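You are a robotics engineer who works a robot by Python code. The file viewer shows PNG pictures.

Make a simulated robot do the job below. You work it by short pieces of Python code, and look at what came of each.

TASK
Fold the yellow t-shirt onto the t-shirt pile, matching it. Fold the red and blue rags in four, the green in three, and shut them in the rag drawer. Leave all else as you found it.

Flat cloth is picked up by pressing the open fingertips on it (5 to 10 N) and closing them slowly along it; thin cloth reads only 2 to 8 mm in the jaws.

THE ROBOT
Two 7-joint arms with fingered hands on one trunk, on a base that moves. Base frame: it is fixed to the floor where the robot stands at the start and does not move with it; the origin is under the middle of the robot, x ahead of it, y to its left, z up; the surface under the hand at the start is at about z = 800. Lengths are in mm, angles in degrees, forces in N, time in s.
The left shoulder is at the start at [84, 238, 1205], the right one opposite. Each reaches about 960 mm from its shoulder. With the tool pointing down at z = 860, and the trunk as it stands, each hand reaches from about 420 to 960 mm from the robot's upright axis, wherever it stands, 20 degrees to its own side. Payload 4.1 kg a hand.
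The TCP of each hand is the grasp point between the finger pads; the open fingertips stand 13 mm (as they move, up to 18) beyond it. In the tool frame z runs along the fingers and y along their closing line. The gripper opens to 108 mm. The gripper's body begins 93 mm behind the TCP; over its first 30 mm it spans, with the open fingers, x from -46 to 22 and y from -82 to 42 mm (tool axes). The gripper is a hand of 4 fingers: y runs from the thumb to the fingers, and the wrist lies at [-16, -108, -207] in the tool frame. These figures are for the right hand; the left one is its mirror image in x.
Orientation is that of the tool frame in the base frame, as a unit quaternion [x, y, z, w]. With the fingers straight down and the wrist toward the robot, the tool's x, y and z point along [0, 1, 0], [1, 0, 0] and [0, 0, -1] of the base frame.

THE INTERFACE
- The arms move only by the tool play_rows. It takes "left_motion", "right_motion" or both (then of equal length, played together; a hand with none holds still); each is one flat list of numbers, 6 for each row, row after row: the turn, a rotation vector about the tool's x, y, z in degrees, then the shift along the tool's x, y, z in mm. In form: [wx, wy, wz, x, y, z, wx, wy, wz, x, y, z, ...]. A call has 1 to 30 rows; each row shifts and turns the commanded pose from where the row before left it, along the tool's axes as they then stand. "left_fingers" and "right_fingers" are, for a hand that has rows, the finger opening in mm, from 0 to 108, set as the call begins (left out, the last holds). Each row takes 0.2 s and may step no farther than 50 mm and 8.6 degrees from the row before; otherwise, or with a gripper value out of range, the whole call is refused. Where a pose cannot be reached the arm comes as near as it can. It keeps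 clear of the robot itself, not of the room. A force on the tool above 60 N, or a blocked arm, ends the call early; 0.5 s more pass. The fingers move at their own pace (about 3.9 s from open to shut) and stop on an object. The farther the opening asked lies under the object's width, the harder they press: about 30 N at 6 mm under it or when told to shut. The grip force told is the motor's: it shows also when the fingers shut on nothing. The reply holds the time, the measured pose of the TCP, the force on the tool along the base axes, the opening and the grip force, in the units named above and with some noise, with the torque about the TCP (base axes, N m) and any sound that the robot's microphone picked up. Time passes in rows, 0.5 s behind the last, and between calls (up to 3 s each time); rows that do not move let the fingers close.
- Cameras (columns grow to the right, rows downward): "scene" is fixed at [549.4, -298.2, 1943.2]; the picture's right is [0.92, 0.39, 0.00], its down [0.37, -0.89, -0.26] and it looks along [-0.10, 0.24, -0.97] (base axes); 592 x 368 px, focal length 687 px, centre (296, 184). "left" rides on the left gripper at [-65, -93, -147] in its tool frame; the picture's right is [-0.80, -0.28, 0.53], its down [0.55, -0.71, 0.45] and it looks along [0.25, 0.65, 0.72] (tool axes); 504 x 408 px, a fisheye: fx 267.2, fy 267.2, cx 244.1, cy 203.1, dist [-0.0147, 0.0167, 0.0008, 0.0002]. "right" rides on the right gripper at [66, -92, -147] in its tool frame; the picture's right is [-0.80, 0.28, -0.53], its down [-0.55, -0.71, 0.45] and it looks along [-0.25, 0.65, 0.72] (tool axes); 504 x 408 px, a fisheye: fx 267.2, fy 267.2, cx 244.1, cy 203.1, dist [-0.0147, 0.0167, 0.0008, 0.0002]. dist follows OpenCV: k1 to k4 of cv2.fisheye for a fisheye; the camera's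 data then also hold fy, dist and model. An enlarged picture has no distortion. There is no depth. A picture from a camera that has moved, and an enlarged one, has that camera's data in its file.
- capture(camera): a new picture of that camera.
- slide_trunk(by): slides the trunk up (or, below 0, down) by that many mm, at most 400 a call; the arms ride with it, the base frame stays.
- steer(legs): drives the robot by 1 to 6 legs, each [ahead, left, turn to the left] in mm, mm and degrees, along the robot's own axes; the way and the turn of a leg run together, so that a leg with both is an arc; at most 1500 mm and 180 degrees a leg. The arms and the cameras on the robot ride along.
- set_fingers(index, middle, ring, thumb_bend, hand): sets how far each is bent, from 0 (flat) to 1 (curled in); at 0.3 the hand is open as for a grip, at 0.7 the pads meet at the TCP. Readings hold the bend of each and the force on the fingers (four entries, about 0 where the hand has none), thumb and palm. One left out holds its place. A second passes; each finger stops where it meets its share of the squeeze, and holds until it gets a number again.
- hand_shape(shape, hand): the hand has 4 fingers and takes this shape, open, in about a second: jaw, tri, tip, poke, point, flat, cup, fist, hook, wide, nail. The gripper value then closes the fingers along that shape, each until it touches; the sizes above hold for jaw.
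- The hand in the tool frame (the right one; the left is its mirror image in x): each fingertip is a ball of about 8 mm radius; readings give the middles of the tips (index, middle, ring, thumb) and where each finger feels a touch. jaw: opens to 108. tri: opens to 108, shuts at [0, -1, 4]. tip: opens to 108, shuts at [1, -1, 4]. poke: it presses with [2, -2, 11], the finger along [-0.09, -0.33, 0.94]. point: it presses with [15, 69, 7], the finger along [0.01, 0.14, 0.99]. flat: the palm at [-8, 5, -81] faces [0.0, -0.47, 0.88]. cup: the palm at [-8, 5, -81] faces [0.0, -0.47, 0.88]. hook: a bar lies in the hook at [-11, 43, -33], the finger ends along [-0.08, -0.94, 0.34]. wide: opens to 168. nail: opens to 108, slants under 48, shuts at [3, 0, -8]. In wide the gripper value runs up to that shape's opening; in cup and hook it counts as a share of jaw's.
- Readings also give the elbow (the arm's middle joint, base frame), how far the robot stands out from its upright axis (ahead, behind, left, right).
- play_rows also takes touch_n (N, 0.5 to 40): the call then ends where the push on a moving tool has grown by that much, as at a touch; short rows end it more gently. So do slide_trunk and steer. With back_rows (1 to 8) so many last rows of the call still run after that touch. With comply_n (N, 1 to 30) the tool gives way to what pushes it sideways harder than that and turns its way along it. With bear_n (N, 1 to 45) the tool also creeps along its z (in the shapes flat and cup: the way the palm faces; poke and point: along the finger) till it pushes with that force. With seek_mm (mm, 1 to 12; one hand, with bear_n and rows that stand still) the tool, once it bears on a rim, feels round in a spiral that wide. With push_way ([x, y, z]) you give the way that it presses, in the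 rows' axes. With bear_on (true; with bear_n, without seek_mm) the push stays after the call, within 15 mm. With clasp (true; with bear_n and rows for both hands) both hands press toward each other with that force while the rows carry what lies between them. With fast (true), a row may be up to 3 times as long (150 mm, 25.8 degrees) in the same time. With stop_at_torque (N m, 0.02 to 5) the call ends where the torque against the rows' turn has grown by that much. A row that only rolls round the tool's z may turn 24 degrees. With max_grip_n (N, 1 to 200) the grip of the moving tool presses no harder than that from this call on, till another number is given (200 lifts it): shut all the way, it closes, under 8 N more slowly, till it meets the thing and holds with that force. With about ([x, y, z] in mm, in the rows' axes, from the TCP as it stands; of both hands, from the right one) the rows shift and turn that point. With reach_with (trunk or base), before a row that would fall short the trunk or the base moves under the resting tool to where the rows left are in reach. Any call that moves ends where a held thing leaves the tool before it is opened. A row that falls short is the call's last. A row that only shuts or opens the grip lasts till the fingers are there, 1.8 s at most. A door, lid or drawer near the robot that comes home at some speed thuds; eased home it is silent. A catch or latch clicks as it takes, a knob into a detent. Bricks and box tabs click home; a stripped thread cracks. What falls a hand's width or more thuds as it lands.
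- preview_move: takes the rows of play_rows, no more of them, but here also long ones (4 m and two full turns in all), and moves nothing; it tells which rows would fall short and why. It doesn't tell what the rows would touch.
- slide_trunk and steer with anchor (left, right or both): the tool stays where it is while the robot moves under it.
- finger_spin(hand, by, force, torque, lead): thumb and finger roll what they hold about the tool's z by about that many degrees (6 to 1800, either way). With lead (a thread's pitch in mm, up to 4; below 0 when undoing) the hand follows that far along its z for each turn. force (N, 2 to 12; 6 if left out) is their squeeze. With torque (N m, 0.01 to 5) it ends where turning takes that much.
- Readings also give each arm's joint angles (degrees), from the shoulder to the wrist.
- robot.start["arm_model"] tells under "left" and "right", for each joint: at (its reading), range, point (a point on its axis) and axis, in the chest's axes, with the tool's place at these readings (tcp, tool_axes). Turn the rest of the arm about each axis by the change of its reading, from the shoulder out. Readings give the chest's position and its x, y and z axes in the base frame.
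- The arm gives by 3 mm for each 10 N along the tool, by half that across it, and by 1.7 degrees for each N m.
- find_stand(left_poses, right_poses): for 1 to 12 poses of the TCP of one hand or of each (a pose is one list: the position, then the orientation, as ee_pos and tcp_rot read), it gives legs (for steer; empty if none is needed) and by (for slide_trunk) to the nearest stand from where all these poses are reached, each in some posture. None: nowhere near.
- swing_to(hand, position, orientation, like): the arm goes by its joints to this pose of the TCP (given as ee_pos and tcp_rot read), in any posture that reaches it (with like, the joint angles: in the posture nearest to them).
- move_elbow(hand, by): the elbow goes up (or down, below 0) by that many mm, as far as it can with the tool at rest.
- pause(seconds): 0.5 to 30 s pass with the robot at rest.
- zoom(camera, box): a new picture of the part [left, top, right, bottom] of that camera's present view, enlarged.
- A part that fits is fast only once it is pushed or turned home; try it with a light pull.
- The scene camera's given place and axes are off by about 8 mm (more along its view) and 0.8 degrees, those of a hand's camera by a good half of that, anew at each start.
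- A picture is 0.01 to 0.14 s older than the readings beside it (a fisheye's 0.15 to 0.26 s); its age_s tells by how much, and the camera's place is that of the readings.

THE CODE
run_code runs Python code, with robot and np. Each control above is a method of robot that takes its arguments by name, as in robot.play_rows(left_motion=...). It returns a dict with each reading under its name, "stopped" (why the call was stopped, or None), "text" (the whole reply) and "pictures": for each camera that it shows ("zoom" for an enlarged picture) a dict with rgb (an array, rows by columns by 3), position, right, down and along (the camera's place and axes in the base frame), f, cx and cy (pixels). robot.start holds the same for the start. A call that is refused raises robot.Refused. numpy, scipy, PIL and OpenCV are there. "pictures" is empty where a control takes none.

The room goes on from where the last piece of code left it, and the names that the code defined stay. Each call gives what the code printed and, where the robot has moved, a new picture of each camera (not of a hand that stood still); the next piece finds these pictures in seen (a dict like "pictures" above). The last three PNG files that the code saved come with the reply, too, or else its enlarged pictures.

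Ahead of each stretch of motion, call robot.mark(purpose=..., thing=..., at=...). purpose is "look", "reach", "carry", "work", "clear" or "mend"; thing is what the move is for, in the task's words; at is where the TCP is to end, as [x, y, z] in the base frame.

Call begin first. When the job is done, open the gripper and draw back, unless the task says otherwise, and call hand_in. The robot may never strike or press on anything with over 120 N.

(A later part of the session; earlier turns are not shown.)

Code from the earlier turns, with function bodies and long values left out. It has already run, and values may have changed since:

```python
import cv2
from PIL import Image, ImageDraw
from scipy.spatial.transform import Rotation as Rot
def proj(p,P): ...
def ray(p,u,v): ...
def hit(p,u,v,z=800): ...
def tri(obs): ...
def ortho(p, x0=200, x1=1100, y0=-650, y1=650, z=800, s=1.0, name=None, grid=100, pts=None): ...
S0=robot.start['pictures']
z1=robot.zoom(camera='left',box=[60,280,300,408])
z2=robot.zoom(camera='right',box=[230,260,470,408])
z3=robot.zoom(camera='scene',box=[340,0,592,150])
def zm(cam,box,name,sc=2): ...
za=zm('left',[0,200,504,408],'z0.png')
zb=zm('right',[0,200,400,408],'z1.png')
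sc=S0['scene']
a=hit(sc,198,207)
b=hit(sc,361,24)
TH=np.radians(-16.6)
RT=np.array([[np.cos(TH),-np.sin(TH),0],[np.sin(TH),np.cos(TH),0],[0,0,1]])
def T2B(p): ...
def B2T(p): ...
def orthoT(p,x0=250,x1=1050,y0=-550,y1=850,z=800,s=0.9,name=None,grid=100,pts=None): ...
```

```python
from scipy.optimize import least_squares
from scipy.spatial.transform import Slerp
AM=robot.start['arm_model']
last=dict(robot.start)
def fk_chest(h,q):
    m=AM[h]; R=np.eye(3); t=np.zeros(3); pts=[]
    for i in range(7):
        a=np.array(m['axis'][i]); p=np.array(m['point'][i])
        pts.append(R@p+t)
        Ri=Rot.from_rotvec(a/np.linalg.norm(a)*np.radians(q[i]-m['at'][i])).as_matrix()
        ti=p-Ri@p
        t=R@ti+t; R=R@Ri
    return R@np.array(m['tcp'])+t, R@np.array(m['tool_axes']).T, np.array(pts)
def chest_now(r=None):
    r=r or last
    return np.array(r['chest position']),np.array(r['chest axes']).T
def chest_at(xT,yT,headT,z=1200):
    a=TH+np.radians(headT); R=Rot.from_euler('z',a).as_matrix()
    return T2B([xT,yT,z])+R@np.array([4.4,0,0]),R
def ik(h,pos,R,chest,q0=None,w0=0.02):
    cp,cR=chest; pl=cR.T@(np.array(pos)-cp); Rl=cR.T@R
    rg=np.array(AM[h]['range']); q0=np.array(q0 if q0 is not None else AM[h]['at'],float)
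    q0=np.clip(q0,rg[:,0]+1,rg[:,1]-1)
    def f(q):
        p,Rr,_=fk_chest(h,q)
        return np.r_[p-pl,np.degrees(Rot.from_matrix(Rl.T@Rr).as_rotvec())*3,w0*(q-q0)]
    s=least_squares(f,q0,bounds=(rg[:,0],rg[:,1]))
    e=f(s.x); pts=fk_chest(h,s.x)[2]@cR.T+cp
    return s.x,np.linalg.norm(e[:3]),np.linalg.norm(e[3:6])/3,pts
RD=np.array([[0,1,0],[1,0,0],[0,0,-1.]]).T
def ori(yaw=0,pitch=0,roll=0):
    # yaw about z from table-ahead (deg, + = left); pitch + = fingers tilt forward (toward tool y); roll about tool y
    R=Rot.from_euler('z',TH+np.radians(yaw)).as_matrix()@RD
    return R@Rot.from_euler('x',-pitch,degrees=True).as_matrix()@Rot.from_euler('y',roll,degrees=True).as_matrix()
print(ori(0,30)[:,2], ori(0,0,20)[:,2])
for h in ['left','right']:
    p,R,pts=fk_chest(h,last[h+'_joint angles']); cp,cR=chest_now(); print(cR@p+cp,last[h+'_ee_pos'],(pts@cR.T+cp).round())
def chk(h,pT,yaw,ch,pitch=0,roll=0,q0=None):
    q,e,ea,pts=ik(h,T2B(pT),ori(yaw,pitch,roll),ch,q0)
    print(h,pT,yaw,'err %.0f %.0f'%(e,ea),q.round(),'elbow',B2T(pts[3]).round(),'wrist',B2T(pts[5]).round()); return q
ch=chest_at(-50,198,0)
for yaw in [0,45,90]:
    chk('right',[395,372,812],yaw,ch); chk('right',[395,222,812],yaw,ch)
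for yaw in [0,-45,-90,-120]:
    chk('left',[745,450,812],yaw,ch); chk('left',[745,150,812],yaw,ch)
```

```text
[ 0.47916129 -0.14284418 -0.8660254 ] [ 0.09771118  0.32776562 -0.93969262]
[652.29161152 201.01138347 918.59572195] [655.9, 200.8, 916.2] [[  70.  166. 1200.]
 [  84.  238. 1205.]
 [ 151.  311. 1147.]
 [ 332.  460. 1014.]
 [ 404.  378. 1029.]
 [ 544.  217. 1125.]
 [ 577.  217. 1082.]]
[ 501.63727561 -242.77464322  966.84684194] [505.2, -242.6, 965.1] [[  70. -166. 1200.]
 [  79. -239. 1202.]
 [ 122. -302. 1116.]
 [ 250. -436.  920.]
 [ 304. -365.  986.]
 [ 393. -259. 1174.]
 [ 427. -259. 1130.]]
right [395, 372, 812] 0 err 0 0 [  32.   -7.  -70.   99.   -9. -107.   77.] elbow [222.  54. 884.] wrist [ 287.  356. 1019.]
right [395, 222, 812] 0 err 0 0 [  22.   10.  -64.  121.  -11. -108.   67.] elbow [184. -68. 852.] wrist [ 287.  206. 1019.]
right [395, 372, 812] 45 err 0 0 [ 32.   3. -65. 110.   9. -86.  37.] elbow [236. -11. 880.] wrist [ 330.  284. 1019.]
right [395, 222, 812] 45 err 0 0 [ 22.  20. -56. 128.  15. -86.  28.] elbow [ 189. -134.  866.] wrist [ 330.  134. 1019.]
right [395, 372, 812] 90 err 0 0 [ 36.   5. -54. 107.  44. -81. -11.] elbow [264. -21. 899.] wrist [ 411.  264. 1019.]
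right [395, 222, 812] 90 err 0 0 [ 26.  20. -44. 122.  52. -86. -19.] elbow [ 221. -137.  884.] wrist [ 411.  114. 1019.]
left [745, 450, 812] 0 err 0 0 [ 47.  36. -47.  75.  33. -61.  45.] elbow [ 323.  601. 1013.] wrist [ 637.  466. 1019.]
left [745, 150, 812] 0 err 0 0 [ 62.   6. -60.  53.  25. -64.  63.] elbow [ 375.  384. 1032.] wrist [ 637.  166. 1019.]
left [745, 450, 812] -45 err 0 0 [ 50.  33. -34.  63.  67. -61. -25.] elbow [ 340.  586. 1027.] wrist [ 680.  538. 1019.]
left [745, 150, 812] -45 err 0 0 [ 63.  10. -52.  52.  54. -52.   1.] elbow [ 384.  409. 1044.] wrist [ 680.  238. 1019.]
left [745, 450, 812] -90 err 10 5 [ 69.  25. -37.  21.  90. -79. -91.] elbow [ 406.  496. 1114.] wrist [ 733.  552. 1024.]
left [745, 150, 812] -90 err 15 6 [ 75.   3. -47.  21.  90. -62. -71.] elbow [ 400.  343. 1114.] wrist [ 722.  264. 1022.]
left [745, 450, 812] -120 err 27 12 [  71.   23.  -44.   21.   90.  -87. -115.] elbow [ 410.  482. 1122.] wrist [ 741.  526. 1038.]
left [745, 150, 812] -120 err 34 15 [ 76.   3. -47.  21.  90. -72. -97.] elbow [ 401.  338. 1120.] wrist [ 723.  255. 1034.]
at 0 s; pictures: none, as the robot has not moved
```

```python
for z in [200,300,400]:
    print(z,[hit(sc,u/2,v/2,z)[:2].round() for u,v in [(308,128),(458,186),(500,295),(72,335),(120,485),(250,545)]])
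for x in [-20,0]:
  ch=chest_at(x,198,0)
  print('stand',x)
  for yaw in [-60,-75,-90]:
    q=chk('left',[745,450,812],yaw,ch); chk('left',[745,300,950],yaw,ch,q0=q); chk('left',[745,150,812],yaw,ch,q0=q)
  for yaw in [60,90]:
    q=chk('right',[400,372,812],yaw,ch); chk('right',[400,222,812],yaw,ch,q0=q)
  for yaw in [0,45,90]:
    chk('right',[850,120,812],yaw,ch); chk('right',[400,120,812],yaw,ch)
```

```text
200 [array([-124.,  294.]), array([102., 296.]), array([217., 176.]), array([-282.,  -94.]), array([-129., -248.]), array([  59., -252.])]
300 [array([-85., 260.]), array([127., 262.]), array([236., 148.]), array([-234., -106.]), array([ -90., -251.]), array([  87., -255.])]
400 [array([-47., 226.]), array([153., 228.]), array([255., 121.]), array([-187., -118.]), array([ -51., -254.]), array([ 115., -258.])]
stand -20
left [745, 450, 812] -60 err 0 0 [ 48.  33. -28.  64.  73. -70. -42.] elbow [ 363.  590. 1019.] wrist [ 705.  552. 1019.]
left [745, 300, 950] -60 err 0 0 [ 58.  28. -31.  77.  66. -78. -19.] elbow [ 405.  537. 1057.] wrist [ 705.  402. 1157.]
left [745, 150, 812] -60 err 0 0 [ 58.   8. -39.  56.  55. -61. -21.] elbow [ 401.  410. 1019.] wrist [ 705.  252. 1019.]
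left [745, 450, 812] -75 err 0 0 [ 54.  29. -24.  51.  76. -79. -64.] elbow [ 389.  558. 1039.] wrist [ 733.  559. 1019.]
left [745, 300, 950] -75 err 0 0 [ 61.  24. -26.  68.  72. -85. -38.] elbow [ 417.  513. 1069.] wrist [ 733.  409. 1157.]
left [745, 150, 812] -75 err 0 0 [ 64.   5. -33.  43.  65. -66. -45.] elbow [ 413.  382. 1049.] wrist [ 733.  259. 1019.]
left [745, 450, 812] -90 err 0 0 [ 66.  24. -28.  24.  83. -85. -89.] elbow [ 431.  503. 1101.] wrist [ 760.  558. 1019.]
left [745, 300, 950] -90 err 0 0 [ 67.  23. -28.  56.  80. -90. -57.] elbow [ 433.  494. 1102.] wrist [ 761.  408. 1157.]
left [745, 150, 812] -90 err 4 2 [ 75.   3. -46.  21.  90. -66. -71.] elbow [ 430.  341. 1113.] wrist [ 751.  260. 1020.]
right [400, 372, 812] 60 err 0 0 [ 31.   5. -64. 113.  18. -83.  24.] elbow [266. -25. 879.] wrist [ 360.  270. 1019.]
right [400, 222, 812] 60 err 0 0 [ 24.  24. -57. 131.  25. -82.  19.] elbow [ 230. -162.  881.] wrist [ 360.  120. 1019.]
right [400, 372, 812] 90 err 0 0 [ 34.   5. -57. 110.  42. -81.  -8.] elbow [286. -26. 892.] wrist [ 416.  264. 1019.]
right [400, 222, 812] 90 err 0 0 [ 26.  23. -48. 127.  51. -83. -14.] elbow [ 250. -157.  890.] wrist [ 416.  114. 1019.]
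right [850, 120, 812] 0 err 0 0 [ 65.   7. -46.  34.  28. -52.  41.] elbow [ 417.    5. 1055.] wrist [ 742.  104. 1019.]
right [400, 120, 812] 0 err 0 0 [  12.   21.  -58.  134.  -12. -105.   60.] elbow [ 154. -150.  846.] wrist [ 292.  104. 1019.]
right [850, 120, 812] 45 err 7 3 [ 74.  11. -60.  21.  89. -44. -32.] elbow [ 439.   -0. 1111.] wrist [ 768.   33. 1018.]
right [400, 120, 812] 45 err 0 0 [ 12.  31. -47. 139.  20. -84.  21.] elbow [ 153. -215.  873.] wrist [ 335.   32. 1019.]
right [850, 120, 812] 90 err 36 15 [ 73.  12. -45.  21.  90. -60. -80.] elbow [ 441.  -10. 1116.] wrist [ 772.   14. 1027.]
right [400, 120, 812] 90 err 0 0 [ 17.  30. -34. 132.  59. -88. -25.] elbow [ 192. -210.  884.] wrist [ 416.   12. 1019.]
stand 0
left [745, 450, 812] -60 err 0 0 [ 45.  36. -29.  71.  73. -70. -39.] elbow [ 366.  608. 1009.] wrist [ 705.  552. 1019.]
left [745, 300, 950] -60 err 0 0 [ 56.  29. -32.  83.  66. -78. -15.] elbow [ 416.  553. 1049.] wrist [ 705.  402. 1157.]
left [745, 150, 812] -60 err 0 0 [ 55.  10. -40.  64.  53. -63. -16.] elbow [ 411.  427. 1002.] wrist [ 705.  252. 1019.]
left [745, 450, 812] -75 err 0 0 [ 49.  32. -24.  61.  77. -79. -59.] elbow [ 389.  580. 1022.] wrist [ 733.  559. 1019.]
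left [745, 300, 950] -75 err 0 0 [ 58.  26. -27.  75.  72. -85. -34.] elbow [ 427.  530. 1056.] wrist [ 733.  409. 1157.]
left [745, 150, 812] -75 err 0 0 [ 59.   7. -35.  54.  62. -68. -39.] elbow [ 422.  405. 1022.] wrist [ 733.  259. 1019.]
left [745, 450, 812] -90 err 0 0 [ 56.  28. -23.  46.  78. -88. -78.] elbow [ 419.  546. 1050.] wrist [ 761.  558. 1019.]
left [745, 300, 950] -90 err 0 0 [ 62.  23. -24.  65.  77. -93. -52.] elbow [ 441.  503. 1074.] wrist [ 761.  408. 1157.]
left [745, 150, 812] -90 err 0 0 [ 67.   3. -31.  36.  71. -74. -63.] elbow [ 439.  367. 1066.] wrist [ 761.  258. 1019.]
right [400, 372, 812] 60 err 0 0 [ 30.   5. -67. 116.  16. -84.  26.] elbow [278. -26. 874.] wrist [ 360.  270. 1019.]
right [400, 222, 812] 60 err 0 0 [ 23.  25. -59. 133.  23. -82.  21.] elbow [ 242. -166.  878.] wrist [ 360.  120. 1019.]
right [400, 372, 812] 90 err 0 0 [ 33.   6. -59. 113.  40. -82.  -6.] elbow [300. -30. 888.] wrist [ 416.  264. 1019.]
right [400, 222, 812] 90 err 0 0 [ 25.  24. -51. 130.  49. -83. -12.] elbow [ 263. -163.  888.] wrist [ 416.  114. 1019.]
right [850, 120, 812] 0 err 0 0 [ 59.   9. -42.  45.  22. -59.  43.] elbow [ 425.  -20. 1026.] wrist [ 742.  104. 1019.]
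right [400, 120, 812] 0 err 0 0 [  10.   21.  -60.  136.  -15. -106.   60.] elbow [ 160. -151.  843.] wrist [ 292.  104. 1019.]
right [850, 120, 812] 45 err 0 0 [ 67.  10. -34.  29.  61. -53. -29.] elbow [ 450.  -11. 1080.] wrist [ 785.   32. 1019.]
right [400, 120, 812] 45 err 0 0 [ 10.  32. -49. 141.  17. -84.  22.] elbow [ 160. -219.  871.] wrist [ 335.   32. 1019.]
right [850, 120, 812] 90 err 28 12 [ 73.  12. -44.  21.  90. -63. -80.] elbow [ 461.  -10. 1116.] wrist [ 792.   13. 1026.]
right [400, 120, 812] 90 err 0 0 [ 15.  31. -35. 135.  58. -88. -24.] elbow [ 200. -218.  884.] wrist [ 416.   12. 1019.]
at 0 s; pictures: none, as the robot has not moved
```

```python
from scipy.interpolate import PchipInterpolator
def upd(r):
    global last
    for k,v in r.items():
        if k!='pictures': last[k]=v
    return r
def pose(h):
    return np.array(last[h+'_ee_pos'],float),Rot.from_quat(last[h+'_tcp_rot']).as_matrix()
def ypr(R):
    M=RD.T@Rot.from_euler('z',-TH).as_matrix()@R   # = Rz(-yaw) Rx(-pitch) Ry(roll)
    a=Rot.from_matrix(M).as_euler('ZXY',degrees=True); return np.array([-a[0],-a[1],a[2]])
def tips(h):
    p,R=pose(h); return B2T(np.array(last[h+'_fingertips'])@R.T+p)
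def st(r=None,hs=('left','right')):
    if r is not None and r.get('stopped'): print('STOPPED:',r['stopped'])
    if r is not None:
        for l in r['text'].split('\n'):
            if any(w in l.lower() for w in ['sound','short','heard','thud','click','bump','left the']): print('  >',l)
    for h in hs:
        p,R=pose(h)
        print(h,'T',B2T(p).round(1),'ypr',ypr(R).round(1),'F',B2T(last[h+'_wrist_force']).round(1),'gap',last[h+'_finger_gap'],'grip',last[h+'_grip_force'],'ff',last[h+'_finger forces'],'elb',B2T(last[h+'_elbow']).round(),'q',np.round(last[h+'_joint angles']))
    x,y,a=last['robot x, y, heading']; print('t',last['time_s'],'robot T',B2T([x,y,0])[:2].round(),round(a-np.degrees(TH),1),'chest z',last['chest position'][2])
def mark(purpose,thing,atT):
    robot.mark(purpose=purpose,thing=thing,at=[float(round(v,1)) for v in T2B(atT)])
def drive_to(xT,yT,headT,**kw):
    x,y,a=last['robot x, y, heading']; d=T2B([xT,yT,0])[:2]-[x,y]; da=np.degrees(TH)+headT-a
    # leg as a twist (arc) in the robot's axes
    c,s=np.cos(np.radians(a)),np.sin(np.radians(a)); dl=np.array([c*d[0]+s*d[1],-s*d[0]+c*d[1]])
    t=np.radians(da)
    if abs(t)>1e-3:
        V=np.array([[np.sin(t),-(1-np.cos(t))],[1-np.cos(t),np.sin(t)]])/t; dl=np.linalg.solve(V,dl)
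    print('leg',dl.round(),round(da,1))
    return upd(robot.steer(legs=[[float(dl[0]),float(dl[1]),float(da)]],**kw))
mark('reach','yellow t-shirt',[636,399,916])
r=drive_to(-20,198,0); st(r); print(r['text'])
```

```text
leg [ 10. 198.] -16.4
left T [636.6 399.7 916. ] ypr [ 0.2 -0.1 -0.1] F [1.  1.1 0.8] gap 107.6 grip 0.1 ff [0.0, 0.1, 0.0, 0.0, 0.0, 0.0] elb [ 312.  658. 1014.] q [ 41.  44. -43. 116.  31. -88.  60.]
right T [487.3 -44.  965.4] ypr [ 0.2 -0.2 -0.1] F [ 2.1  2.1 -1.1] gap 108.0 grip 0.2 ff [0.0, 0.1, 0.0, 0.0, 0.0, 0.1] elb [ 233. -238.  921.] q [  23.   35.  -20.  144.   26. -116.   48.]
t 2.0 robot T [-17. 200.] -0.1 chest z 1199.8
time_s: 2.0
left_ee_pos: [724.3, 201.2, 916.0]
left_tcp_rot: [0.801, 0.599, -0.001, 0.0]
left_wrist_force: [1.3, 0.8, 0.8]
left_ft_torque: [-0.01, 0.17, -0.16]
left_finger_gap: 107.6
left_grip_force: 0.1
left_shape: jaw
left_bend: [0.3, 0.3, 0.3, 0.3]
left_finger forces: [0.0, 0.1, 0.0, 0.0, 0.0, 0.0]
left_fingertips: [[-9.0, 61.2, 4.4], [10.2, 62.2, 4.2], [27.7, 61.7, 0.4], [6.8, -61.3, 2.5]]
left_joint angles: [41.2, 44.3, -42.7, 116.0, 30.8, -88.0, 59.7]
left_elbow: [487.0, 541.0, 1014.0]
right_ee_pos: [454.4, -181.4, 965.4]
right_tcp_rot: [0.801, 0.599, -0.002, -0.001]
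right_wrist_force: [2.6, 1.4, -1.1]
right_ft_torque: [-0.18, 0.32, -0.33]
right_finger_gap: 108.0
right_grip_force: 0.2
right_shape: jaw
right_bend: [0.3, 0.3, 0.3, 0.3]
right_finger forces: [0.0, 0.1, 0.0, 0.0, 0.0, 0.1]
right_fingertips: [[8.6, 60.3, 3.3], [-10.1, 61.2, 4.5], [-27.9, 62.3, -0.2], [-7.1, -61.2, 2.0]]
right_joint angles: [23.2, 34.7, -19.5, 144.3, 25.9, -115.5, 47.8]
right_elbow: [155.0, -295.0, 921.0]
trunk travel left (down, up): [-707.0, 233.0]
robot x, y, heading: [41.0, 196.3, -16.7]
stands out: [740.0, 290.0, 540.0, 520.0]
chest position: [42.6, 193.5, 1199.8]
chest axes: [[0.9591, -0.2829, -0.0037], [0.2829, 0.9592, -0.0006], [0.0037, -0.0005, 1.0]]
at 2 s; pictures: scene, right, left
```

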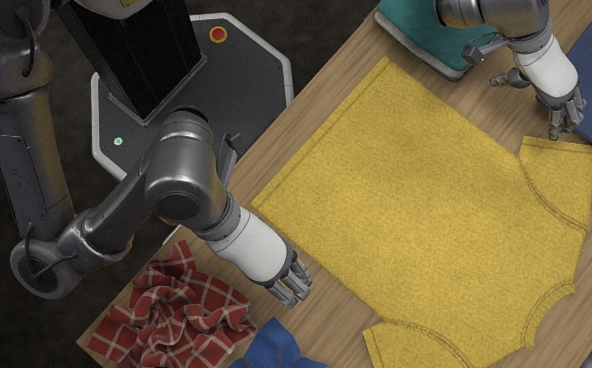

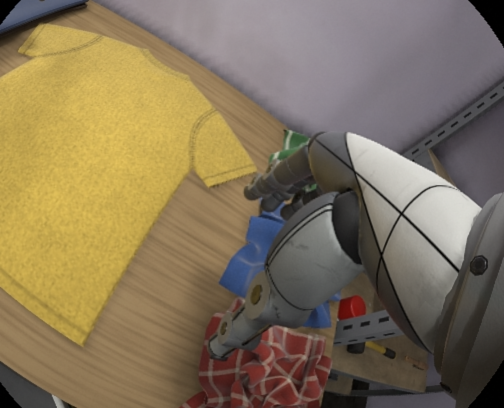

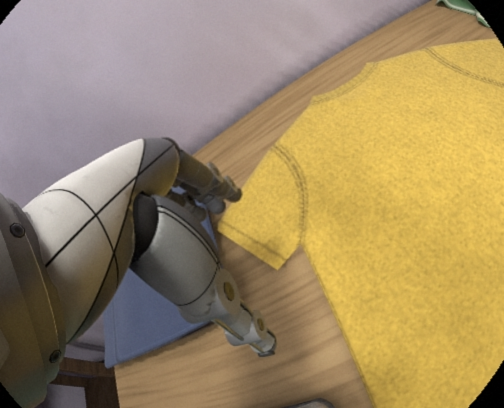

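```python
S1=dict(seen)
za1=zm('left',[0,200,504,408],'z0.png')
zc1=zm('scene',[350,0,530,112],'z1.png')
zb1=zm('right',[100,100,504,408],'z2.png')
```

```text
at 2 s; pictures: z0.png, z1.png, z2.png
```

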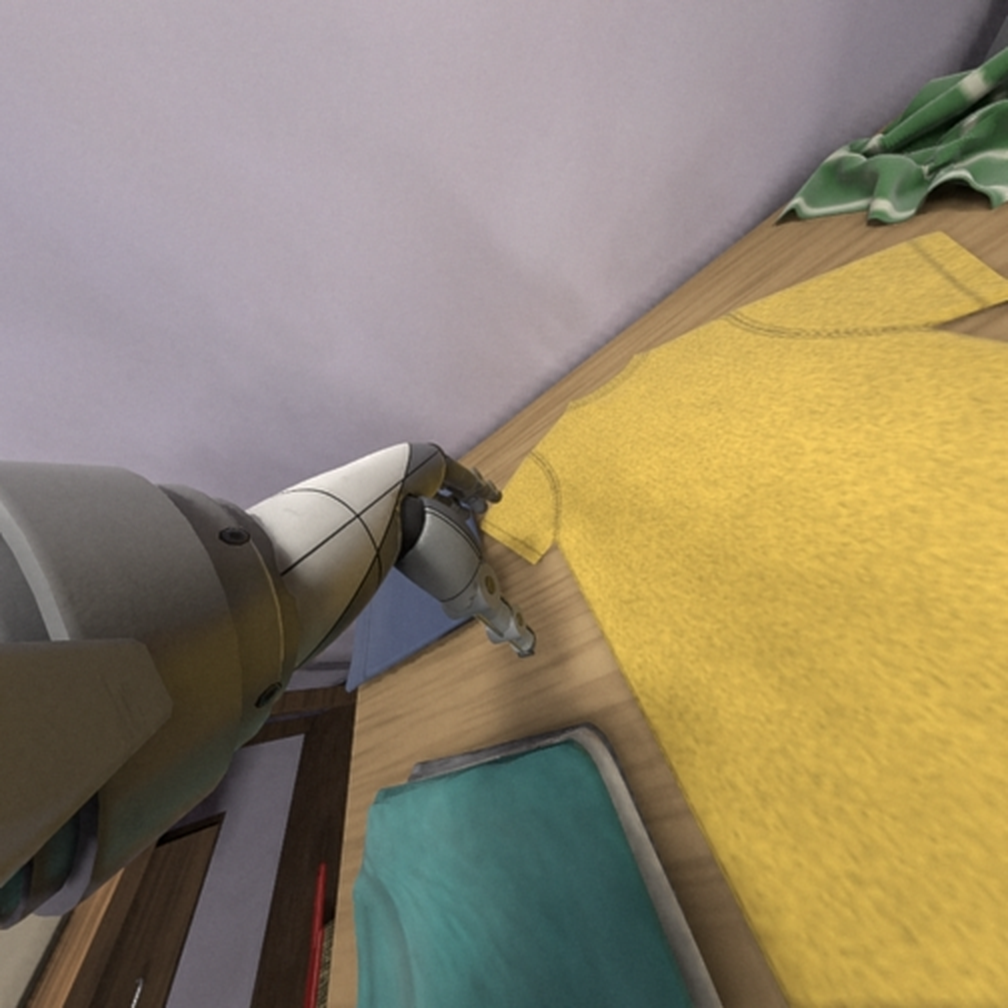

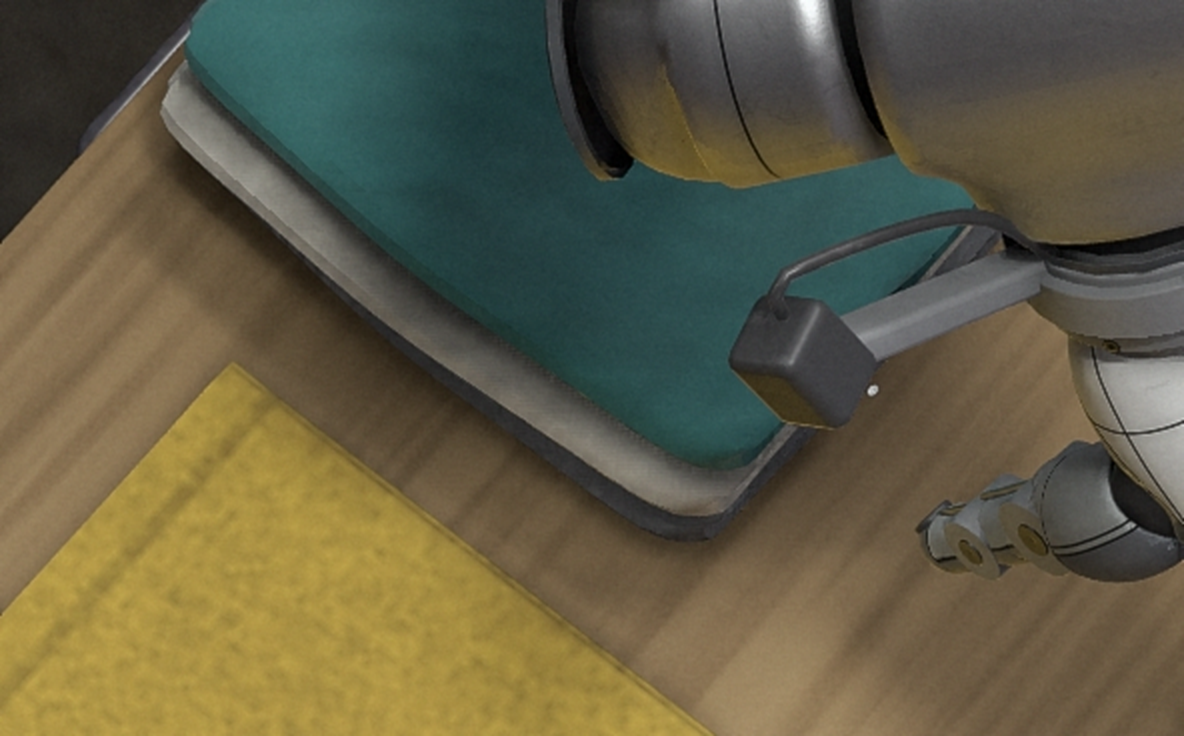

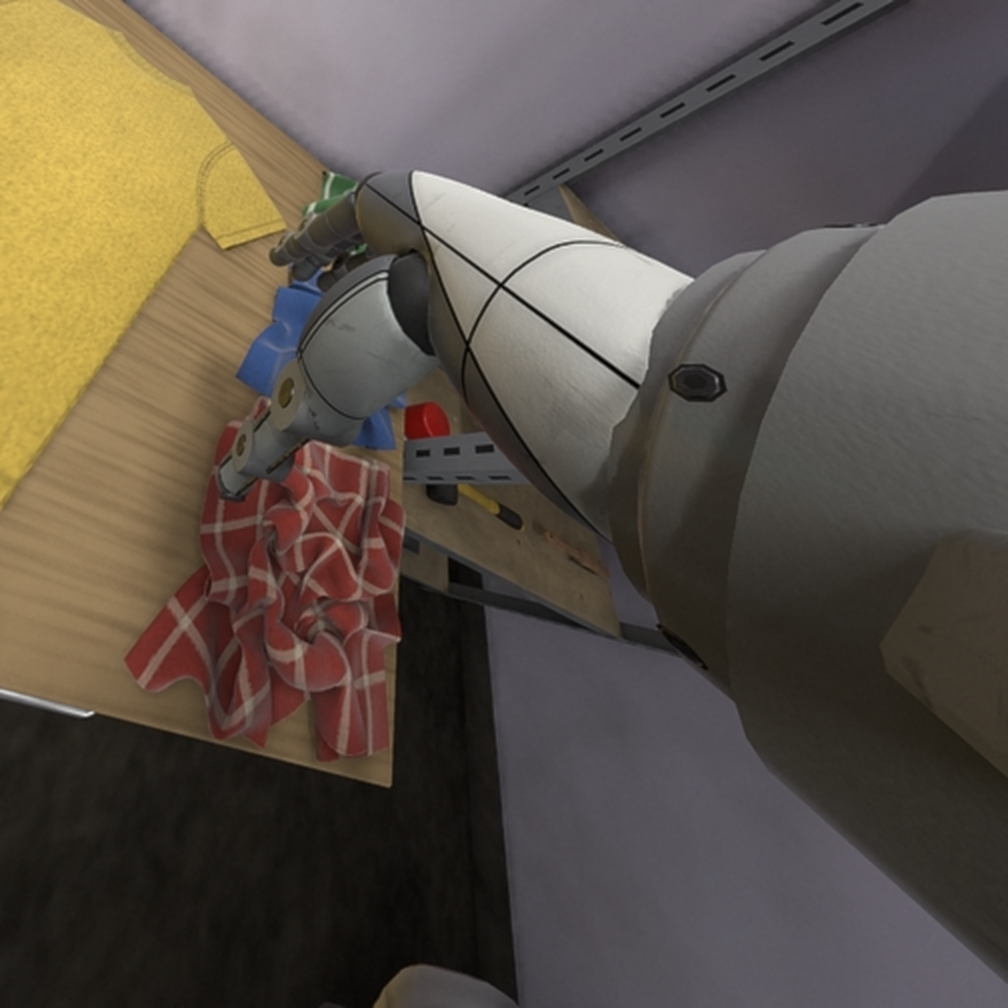

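```python
def maskcol(rgb,col):
    hsv=cv2.cvtColor(cv2.GaussianBlur(rgb,(3,3),0),cv2.COLOR_RGB2HSV).astype(int); H,S,V=hsv[...,0],hsv[...,1],hsv[...,2]
    if col=='yellow': m=(H>=19)&(H<=32)&(S>140)&(V>95)
    if col=='teal': m=(H>=78)&(H<=98)&(S>60)&(V>35)
    if col=='blue': m=(H>=102)&(H<=118)&(S>105)&(V>30)
    if col=='red': m=((H<=7)|(H>=172))&(S>90)&(V>25)
    if col=='green': m=(H>=45)&(H<=80)&(S>50)&(V>25)
    return m.astype(np.uint8)
def outline(p,col,z=801,eps=4,close=5):
    x0,x1,y0,y1=250,1050,-550,850
    im=np.array(orthoT(p,x0,x1,y0,y1,z,1.0,grid=0))
    m=maskcol(im,col); m=cv2.morphologyEx(m,cv2.MORPH_CLOSE,np.ones((close,close),np.uint8)); m=cv2.morphologyEx(m,cv2.MORPH_OPEN,np.ones((3,3),np.uint8))
    cs,_=cv2.findContours(m,cv2.RETR_EXTERNAL,cv2.CHAIN_APPROX_NONE); c=max(cs,key=cv2.contourArea)
    a=cv2.approxPolyDP(c,eps,True)[:,0]
    return [(int(x1-v),int(y1-u)) for u,v in a]
for n,p in [('scene',S1['scene']),('L0',za),('L1',za1),('L1f',S1['left']),('R0',zb),('R1',S1['right'])]:
    print(n,outline(p,'yellow'))
X,res=tri([(zc1,735/2,465/2),(za1,578/2,742/2)]); print(B2T(X),res)
X,res=tri([(zc1,705/2,540/2),(za1,598/2,725/2)]); print(B2T(X),res)
X,res=tri([(za,368/2,645/2),(za1,378/2,793/2)]); print(B2T(X),res)
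X,res=tri([(za,354/2,682/2),(za1,355/2,878/2)]); print(B2T(X),res)
# shelf
print('post',[B2T(tri([(zb,a/2,b/2),(zb1,c/2,d/2)])[0]) for a,b,c,d in [(855,565,425,420)]])
```

```text
scene [(775, 484), (745, 474), (717, 450), (676, 431), (684, 388), (390, 392), (382, 28), (672, 20), (664, -22), (708, -50), (850, 67), (873, 125), (885, 138), (872, 171), (871, 211), (887, 259), (877, 269), (849, 354), (819, 417)]
L0 [(771, -47), (817, 25), (817, 52), (830, 58), (841, 96), (857, 121), (860, 142), (852, 142), (844, 165), (837, 166), (830, 207), (850, 239), (860, 236), (867, 248), (858, 262), (842, 325), (826, 354), (827, 365), (775, 466), (740, 450), (731, 457), (726, 444), (670, 413), (680, 390), (673, 378), (392, 384), (387, 219), (667, 23), (678, 26), (680, 14)]
L1 [(753, -74), (749, -60), (724, -48), (723, -39), (731, -38), (732, -44), (750, -40), (751, -47), (759, -48), (750, -57), (769, -52), (780, -26), (788, -23), (808, 17), (818, 25), (820, 52), (834, 64), (836, 88), (848, 92), (845, 99), (858, 121), (857, 137), (865, 145), (857, 167), (855, 229), (862, 230), (873, 255), (862, 261), (864, 270), (832, 365), (801, 418), (804, 425), (795, 437), (787, 436), (779, 468), (753, 472), (731, 458), (729, 449), (715, 441), (706, 443), (686, 424), (675, 424), (671, 408), (684, 394), (677, 380), (408, 385), (408, 305), (627, 31), (681, 27), (663, -7), (671, -24)]
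L1f [(769, -52), (819, 25), (824, 50), (829, 51), (859, 121), (857, 146), (863, 147), (863, 155), (851, 173), (864, 173), (864, 184), (856, 186), (864, 194), (856, 196), (854, 219), (846, 203), (841, 204), (841, 218), (873, 254), (831, 371), (803, 424), (794, 430), (774, 476), (757, 472), (674, 421), (683, 381), (493, 383), (451, 311), (469, 263), (521, 231), (575, 185), (654, 90), (738, -44), (753, -49), (754, -56)]
R0 [(858, 141), (820, 183), (814, 206), (819, 216), (813, 223), (795, 219), (789, 224), (789, 215), (782, 212), (777, 228), (773, 223), (778, 209), (772, 208), (766, 218), (769, 242), (759, 248), (764, 232), (750, 242), (749, 254), (755, 259), (746, 257), (747, 265), (725, 261), (725, 267), (739, 272), (725, 273), (721, 288), (709, 287), (717, 298), (698, 301), (698, 310), (693, 302), (687, 303), (680, 324), (672, 329), (687, 325), (692, 316), (698, 320), (688, 332), (668, 332), (667, 339), (683, 341), (663, 350), (680, 361), (664, 359), (657, 364), (645, 354), (645, 366), (632, 362), (631, 367), (593, 364), (460, 372), (382, 185), (379, 22), (664, 15), (673, 10), (673, 2), (663, -7), (660, -26), (753, -87), (746, -79), (752, -62), (779, -49), (822, 25), (823, 41), (831, 49), (858, 129), (845, 136)]
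R1 [(859, 131), (821, 183), (821, 217), (801, 227), (806, 217), (799, 214), (790, 226), (793, 237), (782, 239), (781, 247), (769, 243), (761, 249), (766, 260), (746, 259), (746, 273), (754, 274), (757, 267), (764, 289), (755, 292), (760, 281), (738, 284), (738, 292), (753, 297), (736, 295), (735, 301), (757, 305), (759, 312), (750, 318), (760, 324), (744, 324), (746, 307), (741, 306), (734, 321), (725, 320), (739, 331), (722, 341), (715, 336), (714, 344), (696, 350), (673, 369), (664, 361), (638, 370), (596, 371), (488, 230), (440, 180), (382, 132), (381, 22), (673, 17), (663, -24), (706, -47), (723, -63), (757, -77), (822, 27), (818, 46), (828, 46), (844, 90), (842, 98), (849, 102)]
[530.66484901 375.76572226 963.1       ] [1.8 1.9]
[529.13298225 387.20483867 901.        ] [0.9 0.9]
[526.63489404 637.10641841 847.8       ] [3.6 3.6]
[483.94579192 665.49374939 841.7       ] [0.8 0.8]
post [array([ 636.4902236 , -423.40873309,  763.6       ])]
at 2 s; pictures: none, as the robot has not moved
```

```python
ims=[]
for z in [835,845]:
    row=[np.array(orthoT(p,290,590,380,760,z,1.2,grid=50)) for p in [za,za1,zc1]]
    ims.append(np.hstack(row))
Image.fromarray(np.vstack(ims)).save('a.png')
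for z in [830,835,840,845,850]:
    print(z,outline(za,'teal',z)); print('   ',outline(za1,'teal',z)); print('   ',outline(zc1,'teal',z))
```

```text
830 [(520, 669), (488, 671), (476, 683), (441, 670), (423, 670), (360, 687), (354, 680), (323, 677), (311, 666), (305, 629), (312, 502), (333, 434), (461, 425), (507, 428), (516, 435), (527, 657)]
    [(475, 682), (424, 669), (424, 422), (496, 424), (519, 437), (527, 655), (517, 667), (488, 669)]
    [(522, 547), (497, 545), (475, 514), (444, 499), (441, 488), (421, 496), (393, 521), (325, 465), (327, 452), (341, 443), (406, 435), (505, 437), (519, 447), (520, 461), (497, 469), (494, 493), (514, 499), (523, 517)]
835 [(520, 661), (488, 663), (476, 675), (427, 662), (367, 678), (355, 671), (334, 672), (319, 663), (310, 627), (316, 498), (336, 431), (409, 422), (485, 423), (515, 431), (521, 459), (527, 638)]
    [(476, 675), (426, 661), (426, 420), (503, 423), (520, 439), (528, 645), (519, 659), (489, 662)]
    [(522, 544), (497, 541), (474, 509), (445, 496), (441, 485), (425, 491), (394, 518), (326, 462), (329, 448), (344, 440), (402, 433), (507, 435), (519, 444), (520, 459), (498, 465), (494, 487), (513, 495), (520, 507)]
840 [(521, 652), (488, 655), (477, 667), (443, 654), (382, 662), (369, 670), (323, 655), (314, 620), (320, 494), (340, 428), (446, 419), (506, 422), (515, 429), (524, 536), (526, 641)]
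    [(478, 667), (429, 654), (428, 418), (503, 421), (520, 433), (528, 640), (518, 653), (490, 655)]
    [(522, 541), (498, 539), (476, 508), (446, 493), (443, 483), (422, 491), (396, 516), (327, 460), (328, 450), (342, 438), (408, 430), (506, 432), (520, 442), (521, 455), (499, 462), (495, 487), (514, 492), (524, 512)]
845 [(519, 645), (488, 647), (478, 658), (450, 647), (427, 646), (384, 654), (371, 662), (363, 655), (341, 655), (327, 647), (318, 612), (324, 489), (344, 425), (447, 416), (506, 419), (515, 426), (526, 624)]
    [(479, 660), (431, 647), (430, 417), (503, 419), (521, 432), (528, 634), (520, 645), (491, 648)]
    [(523, 538), (498, 535), (475, 503), (447, 491), (443, 480), (423, 488), (397, 513), (328, 457), (329, 448), (342, 436), (404, 428), (508, 430), (520, 439), (521, 453), (499, 460), (495, 482), (515, 490), (524, 509)]
850 [(520, 636), (489, 639), (478, 650), (447, 638), (428, 638), (375, 653), (331, 639), (322, 605), (328, 485), (347, 422), (419, 413), (506, 416), (514, 422), (523, 529), (525, 625)]
    [(480, 653), (434, 640), (433, 415), (504, 417), (521, 428), (529, 624), (519, 639), (492, 641)]
    [(523, 535), (499, 533), (477, 502), (447, 488), (444, 477), (423, 486), (398, 510), (330, 455), (330, 446), (345, 433), (400, 426), (507, 427), (521, 437), (521, 451), (499, 458), (496, 482), (516, 488), (525, 507)]
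at 2 s; pictures: a.png
```

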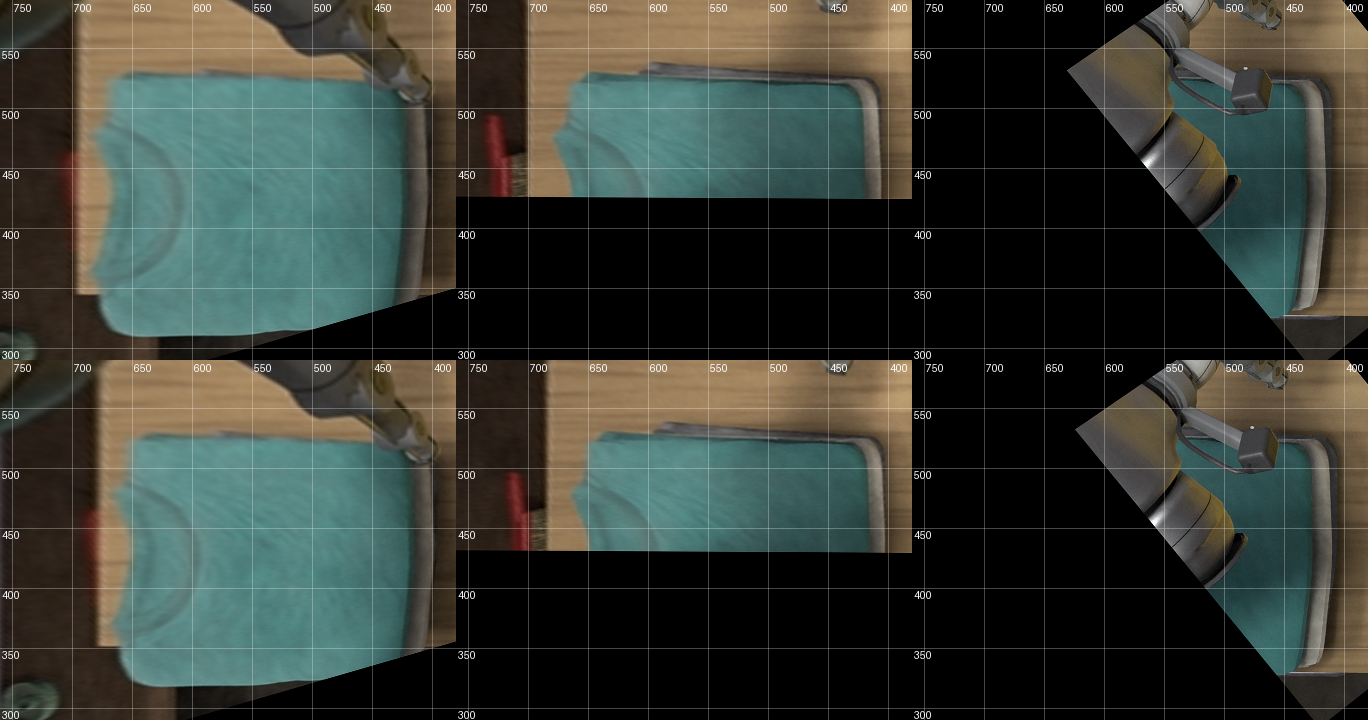

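```python
from scipy.interpolate import CubicSpline
def cur6(h):
    p,R=pose(h); return np.r_[B2T(p),ypr(R)]
def w6(w,prev):
    w=list(w); return np.array(w+list(prev[len(w):]),float)
def ease(n,ramp=0.25):
    t=np.linspace(0,1,2001); v=np.minimum(1,np.minimum(t,1-t)/ramp+0.12); s=np.r_[0,np.cumsum(v[1:])]; s/=s[-1]
    return np.interp(np.arange(1,n+1)/n,t,s)
def to_rows(start,W):
    p,R=T2B(start[:3]),ori(*start[3:]); rows=[]
    for w in W:
        p2,R2=T2B(w[:3]),ori(*w[3:])
        rows.append(np.r_[np.degrees(Rot.from_matrix(R.T@R2).as_rotvec()),R.T@(p2-p)]); p,R=p2,R2
    return np.array(rows)
def plan(left=None,right=None,v=40,w=7.5,nmin=1,start=None,lin=False,ramp=0.25):
    P={}
    for h,ws in (('left',left),('right',right)):
        if ws is None: continue
        a=[np.array(start[h],float) if start and h in start else cur6(h)]
        for x in ws: a.append(w6(x,a[-1]))
        P[h]=np.array(a)
    m=max(len(a) for a in P.values())
    same=all(len(a)==m for a in P.values())
    def seg(a): return np.maximum(np.maximum(np.linalg.norm(np.diff(a[:,:3],axis=0),axis=1)/v,np.linalg.norm(np.diff(a[:,3:],axis=0),axis=1)/w),1e-3)
    F={}
    for h,a in P.items():
        d=np.max([seg(b) for b in P.values()],axis=0) if same else seg(a)
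        u=np.r_[0,np.cumsum(d)]; u/=u[-1]
        F[h]=(lambda s,u=u,a=a:np.stack([np.interp(s,u,a[:,i]) for i in range(6)],-1)) if lin else PchipInterpolator(u,a)
    for n in range(nmin,400):
        s=ease(n,ramp); W={h:F[h](s) for h in P}; R={h:to_rows(P[h][0],W[h]) for h in P}
        if all(np.linalg.norm(r[:,3:],axis=1).max()<=v and np.linalg.norm(r[:,:3],axis=1).max()<=w for r in R.values()): break
    return R,W
def flat(r): return [float(round(x,3)) for x in np.asarray(r).ravel()]
def pv(left=None,right=None,**kw):
    R,W=plan(left,right,**kw); n=len(next(iter(R.values())))
    if n>30:
        R,W=plan(left,right,**{**kw,'v':kw.get('v',40)*n/27,'w':kw.get('w',7.5)*n/27,'nmin':1})
    r=robot.preview_move(**{h+'_motion':flat(x) for h,x in R.items()}); print(n,'rows:',r['text'])
def go(left=None,right=None,lf=None,rf=None,v=40,w=7.5,nmin=1,lin=False,ramp=0.25,start=None,still=0,quiet=False,**kw):
    R,W=plan(left,right,v,w,nmin,start,lin,ramp)
    if still: R={h:np.vstack([x,np.zeros((still,6))]) for h,x in R.items()}
    n=len(next(iter(R.values()))); k=int(np.ceil(n/30)); cuts=np.linspace(0,n,k+1).round().astype(int)
    for i in range(k):
        a={h+'_motion':flat(x[cuts[i]:cuts[i+1]]) for h,x in R.items()}
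        if lf is not None: a['left_fingers']=lf
        if rf is not None: a['right_fingers']=rf
        r=upd(robot.play_rows(**a,**kw))
        if r['stopped']: break
    if not quiet: st(r,list(R))
    return r
L=[[742.5,424,850,-62,0,0]]; Rr=[[450,200,945,45,0,0],[405,354,850,90,0,0]]
pv(L,Rr)
mark('reach','yellow t-shirt',L[0][:3])
r=go(L,Rr,lf=36,rf=36)
print(tips('left').round(1),tips('right').round(1),last['left_fingertips'],last['right_fingertips'])
```

```text
16 rows: right hand would fall short: row 3 (row 3: joint 4, 6 at its end (1 is at the shoulder); short by 32.0 mm and 5.0 degrees; another posture of the arm reaches the last pose; with reach_with the robot looks for a place from which the rows are in reach)
left fingertips at the last pose, as now bent (base frame): [[835.0, 133.0, 847.0], [854.0, 135.0, 847.0], [871.0, 139.0, 851.0], [826.0, 255.0, 849.0]]
right fingertips at the last pose, as now bent (base frame): [[497.0, 284.0, 847.0], [516.0, 280.0, 847.0], [533.0, 275.0, 851.0], [478.0, 163.0, 849.0]]
  > right hand out of reach, approached as far as the arm can: row 3 (row 3: joint 4, 6 at its end (1 is at the shoulder); short by 32.0 mm and 5.0 degrees)
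left T [647.8 402.1 908.9] ypr [-7.  -0.1 -0.4] F [0.8 0.5 1.3] gap 39.2 grip 11.4 ff [0.0, 0.0, 0.1, 0.0, 0.0, 0.0] elb [ 310.  665. 1019.] q [ 41.  46. -42. 114.  35. -81.  52.]
right T [485.3 -12.9 964.4] ypr [ 5.  -0.2 -0.1] F [3.3 1.6 0.8] gap 35.6 grip 0.1 ff [0.0, 0.1, 0.0, 0.0, 0.0, 0.1] elb [ 246. -221.  917.] q [  25.   32.  -23.  144.   26. -116.   47.]
t 3.8 robot T [-17. 200.] -0.1 chest z 1199.6
[[670.2 391.8 905. ]
 [674.8 409.5 904.4]
 [676.1 426.2 908.9]
 [623.8 406.1 907.2]] [[507.4  -2.6 960.1]
 [510.8 -20.7 961.4]
 [512.9 -38.2 963.6]
 [462.6 -16.5 963.5]] [[-7.5, 23.5, 3.9], [10.6, 25.9, 4.4], [27.3, 25.2, -0.2], [1.0, -24.3, 1.7]] [[8.3, 22.9, 4.2], [-10.0, 24.7, 2.9], [-27.6, 25.3, 0.7], [-1.6, -22.9, 1.0]]
at 4 s; pictures: scene, right, left
```

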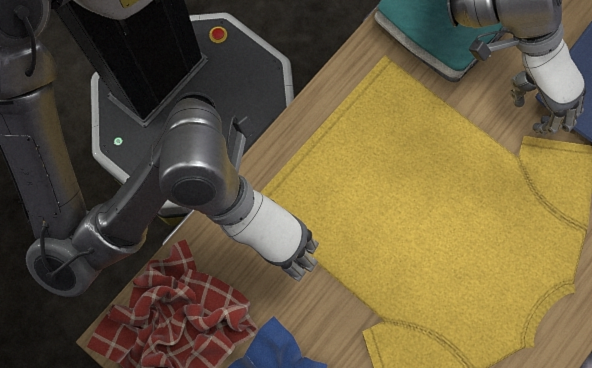

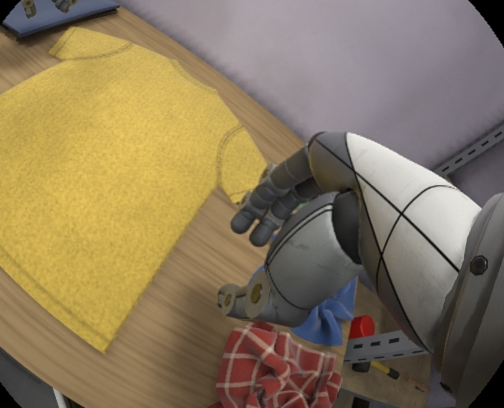

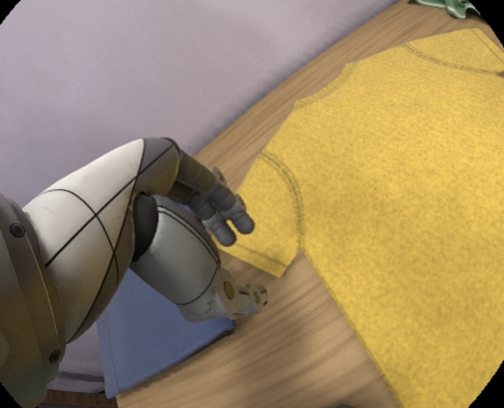

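```python
def check(R):
    n=len(next(iter(R.values())))
    if n>30:
        # merge rows pairwise
        k=int(np.ceil(n/30)); R2={}
        for h,x in R.items():
            out=[]
            for i in range(0,n,k):
                Rm=np.eye(3); t=np.zeros(3)
                for row in x[i:i+k]:
                    t=t+Rm@row[3:]; Rm=Rm@Rot.from_rotvec(np.radians(row[:3])).as_matrix()
                out.append(np.r_[np.degrees(Rot.from_matrix(Rm).as_rotvec()),t])
            R2[h]=np.array(out)
        R=R2
    t=robot.preview_move(**{h+'_motion':flat(x) for h,x in R.items()})['text']
    bad=[l for l in t.split('\n') if 'short' in l and 'would fall' in l]
    return bad,t
class Short(Exception): pass
def play(R,lf=None,rf=None,quiet=False,force=False,**kw):
    bad,t=check(R)
    if bad and not force: raise Short(bad)
    n=len(next(iter(R.values()))); k=int(np.ceil(n/30)); cuts=np.linspace(0,n,k+1).round().astype(int)
    for i in range(k):
        a={h+'_motion':flat(x[cuts[i]:cuts[i+1]]) for h,x in R.items()}
        if lf is not None: a['left_fingers']=lf
        if rf is not None: a['right_fingers']=rf
        r=upd(robot.play_rows(**a,**kw))
        if r['stopped'] or 'out of reach' in r['text']: break
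    if not quiet: st(r,list(R))
    return r
def go(left=None,right=None,lf=None,rf=None,v=40,w=7.5,nmin=1,lin=False,ramp=0.25,start=None,still=0,**kw):
    R,W=plan(left,right,v,w,nmin,start,lin,ramp)
    if still: R={h:np.vstack([x,np.zeros((still,6))]) for h,x in R.items()}
    return play(R,lf,rf,**kw)
def pv(left=None,right=None,**kw):
    R,W=plan(left,right,**kw); bad,t=check(R); print(len(next(iter(R.values()))),'rows',bad or 'ok'); return not bad
L=[[742.5,424,850,-62,0,0]]; Rr=[[490,120,915,35,0,0],[405,354,850,90,0,0]]
mark('reach','yellow t-shirt',L[0][:3])
r=go(L,Rr)
print(tips('left').round(1),tips('right').round(1),last['left_fingertips'],last['right_fingertips'])
```

```text
left T [742.7 424.4 851. ] ypr [-62.   -0.   -0.1] F [0.8 1.7 0.5] gap 35.2 grip 0.0 ff [0.0, 0.1, 0.1, 0.0, 0.0, 0.1] elb [ 372.  623. 1071.] q [ 55.  42. -44.  72.  85. -63. -34.]
right T [402.9 355.  850.5] ypr [90.   0.  -0.2] F [0.8 0.4 1.1] gap 37.2 grip 0.0 ff [0.0, 0.0, 0.1, 0.0, 0.1, 0.0] elb [332. -61. 930.] q [ 42.  12. -60. 117.  47. -79.   1.]
t 7.3 robot T [-17. 200.] -0.1 chest z 1200.5
[[746.6 396.9 846.3]
 [762.8 407.9 847.1]
 [778.6 414.9 851.1]
 [731.9 448.8 847.8]] [[394.9 381.4 846.3]
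 [413.5 381.1 846.5]
 [430.5 380.3 849.9]
 [404.4 329.4 847.3]] [[-9.5, 26.1, 4.7], [10.0, 24.0, 3.9], [27.3, 25.2, -0.2], [1.9, -26.7, 3.2]] [[8.0, 26.4, 4.2], [-10.6, 26.1, 4.1], [-27.6, 25.3, 0.7], [-1.5, -25.6, 3.2]]
at 7 s; pictures: scene, right, left
```

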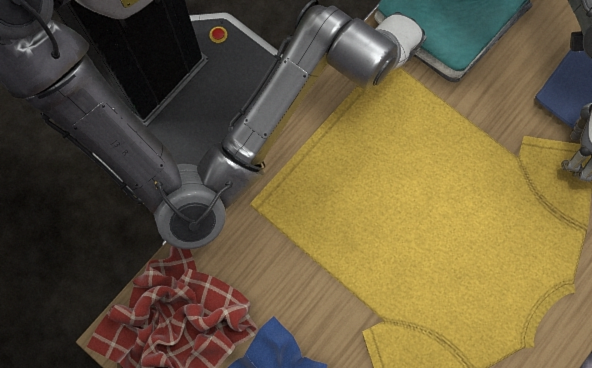

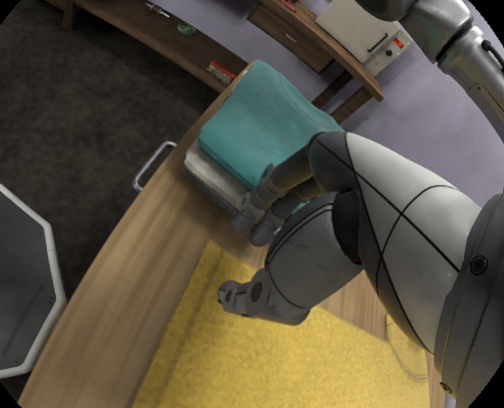

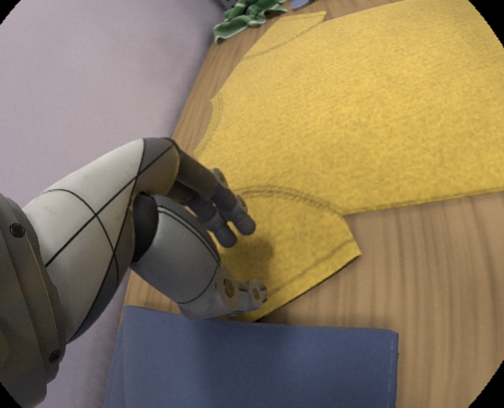

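```python
def hov(hs=('left','right'),half=110,z=801,s=2.5,name='a.png',pics=None):
    ims=[]
    for h in hs:
        c=cur6(h); p=(pics or seen)[h]
        x0=int(c[0]-half); y0=int(c[1]-half)
        ims.append(np.array(orthoT(p,x0,x0+2*half,y0,y0+2*half,z,s,grid=20,pts=tips(h))))
    Image.fromarray(np.hstack(ims)).save(name)
S2=dict(seen)
hov()
zr2=zm('right',[120,40,360,260],'z1.png')
```

```text
at 7 s; pictures: a.png, z1.png
```

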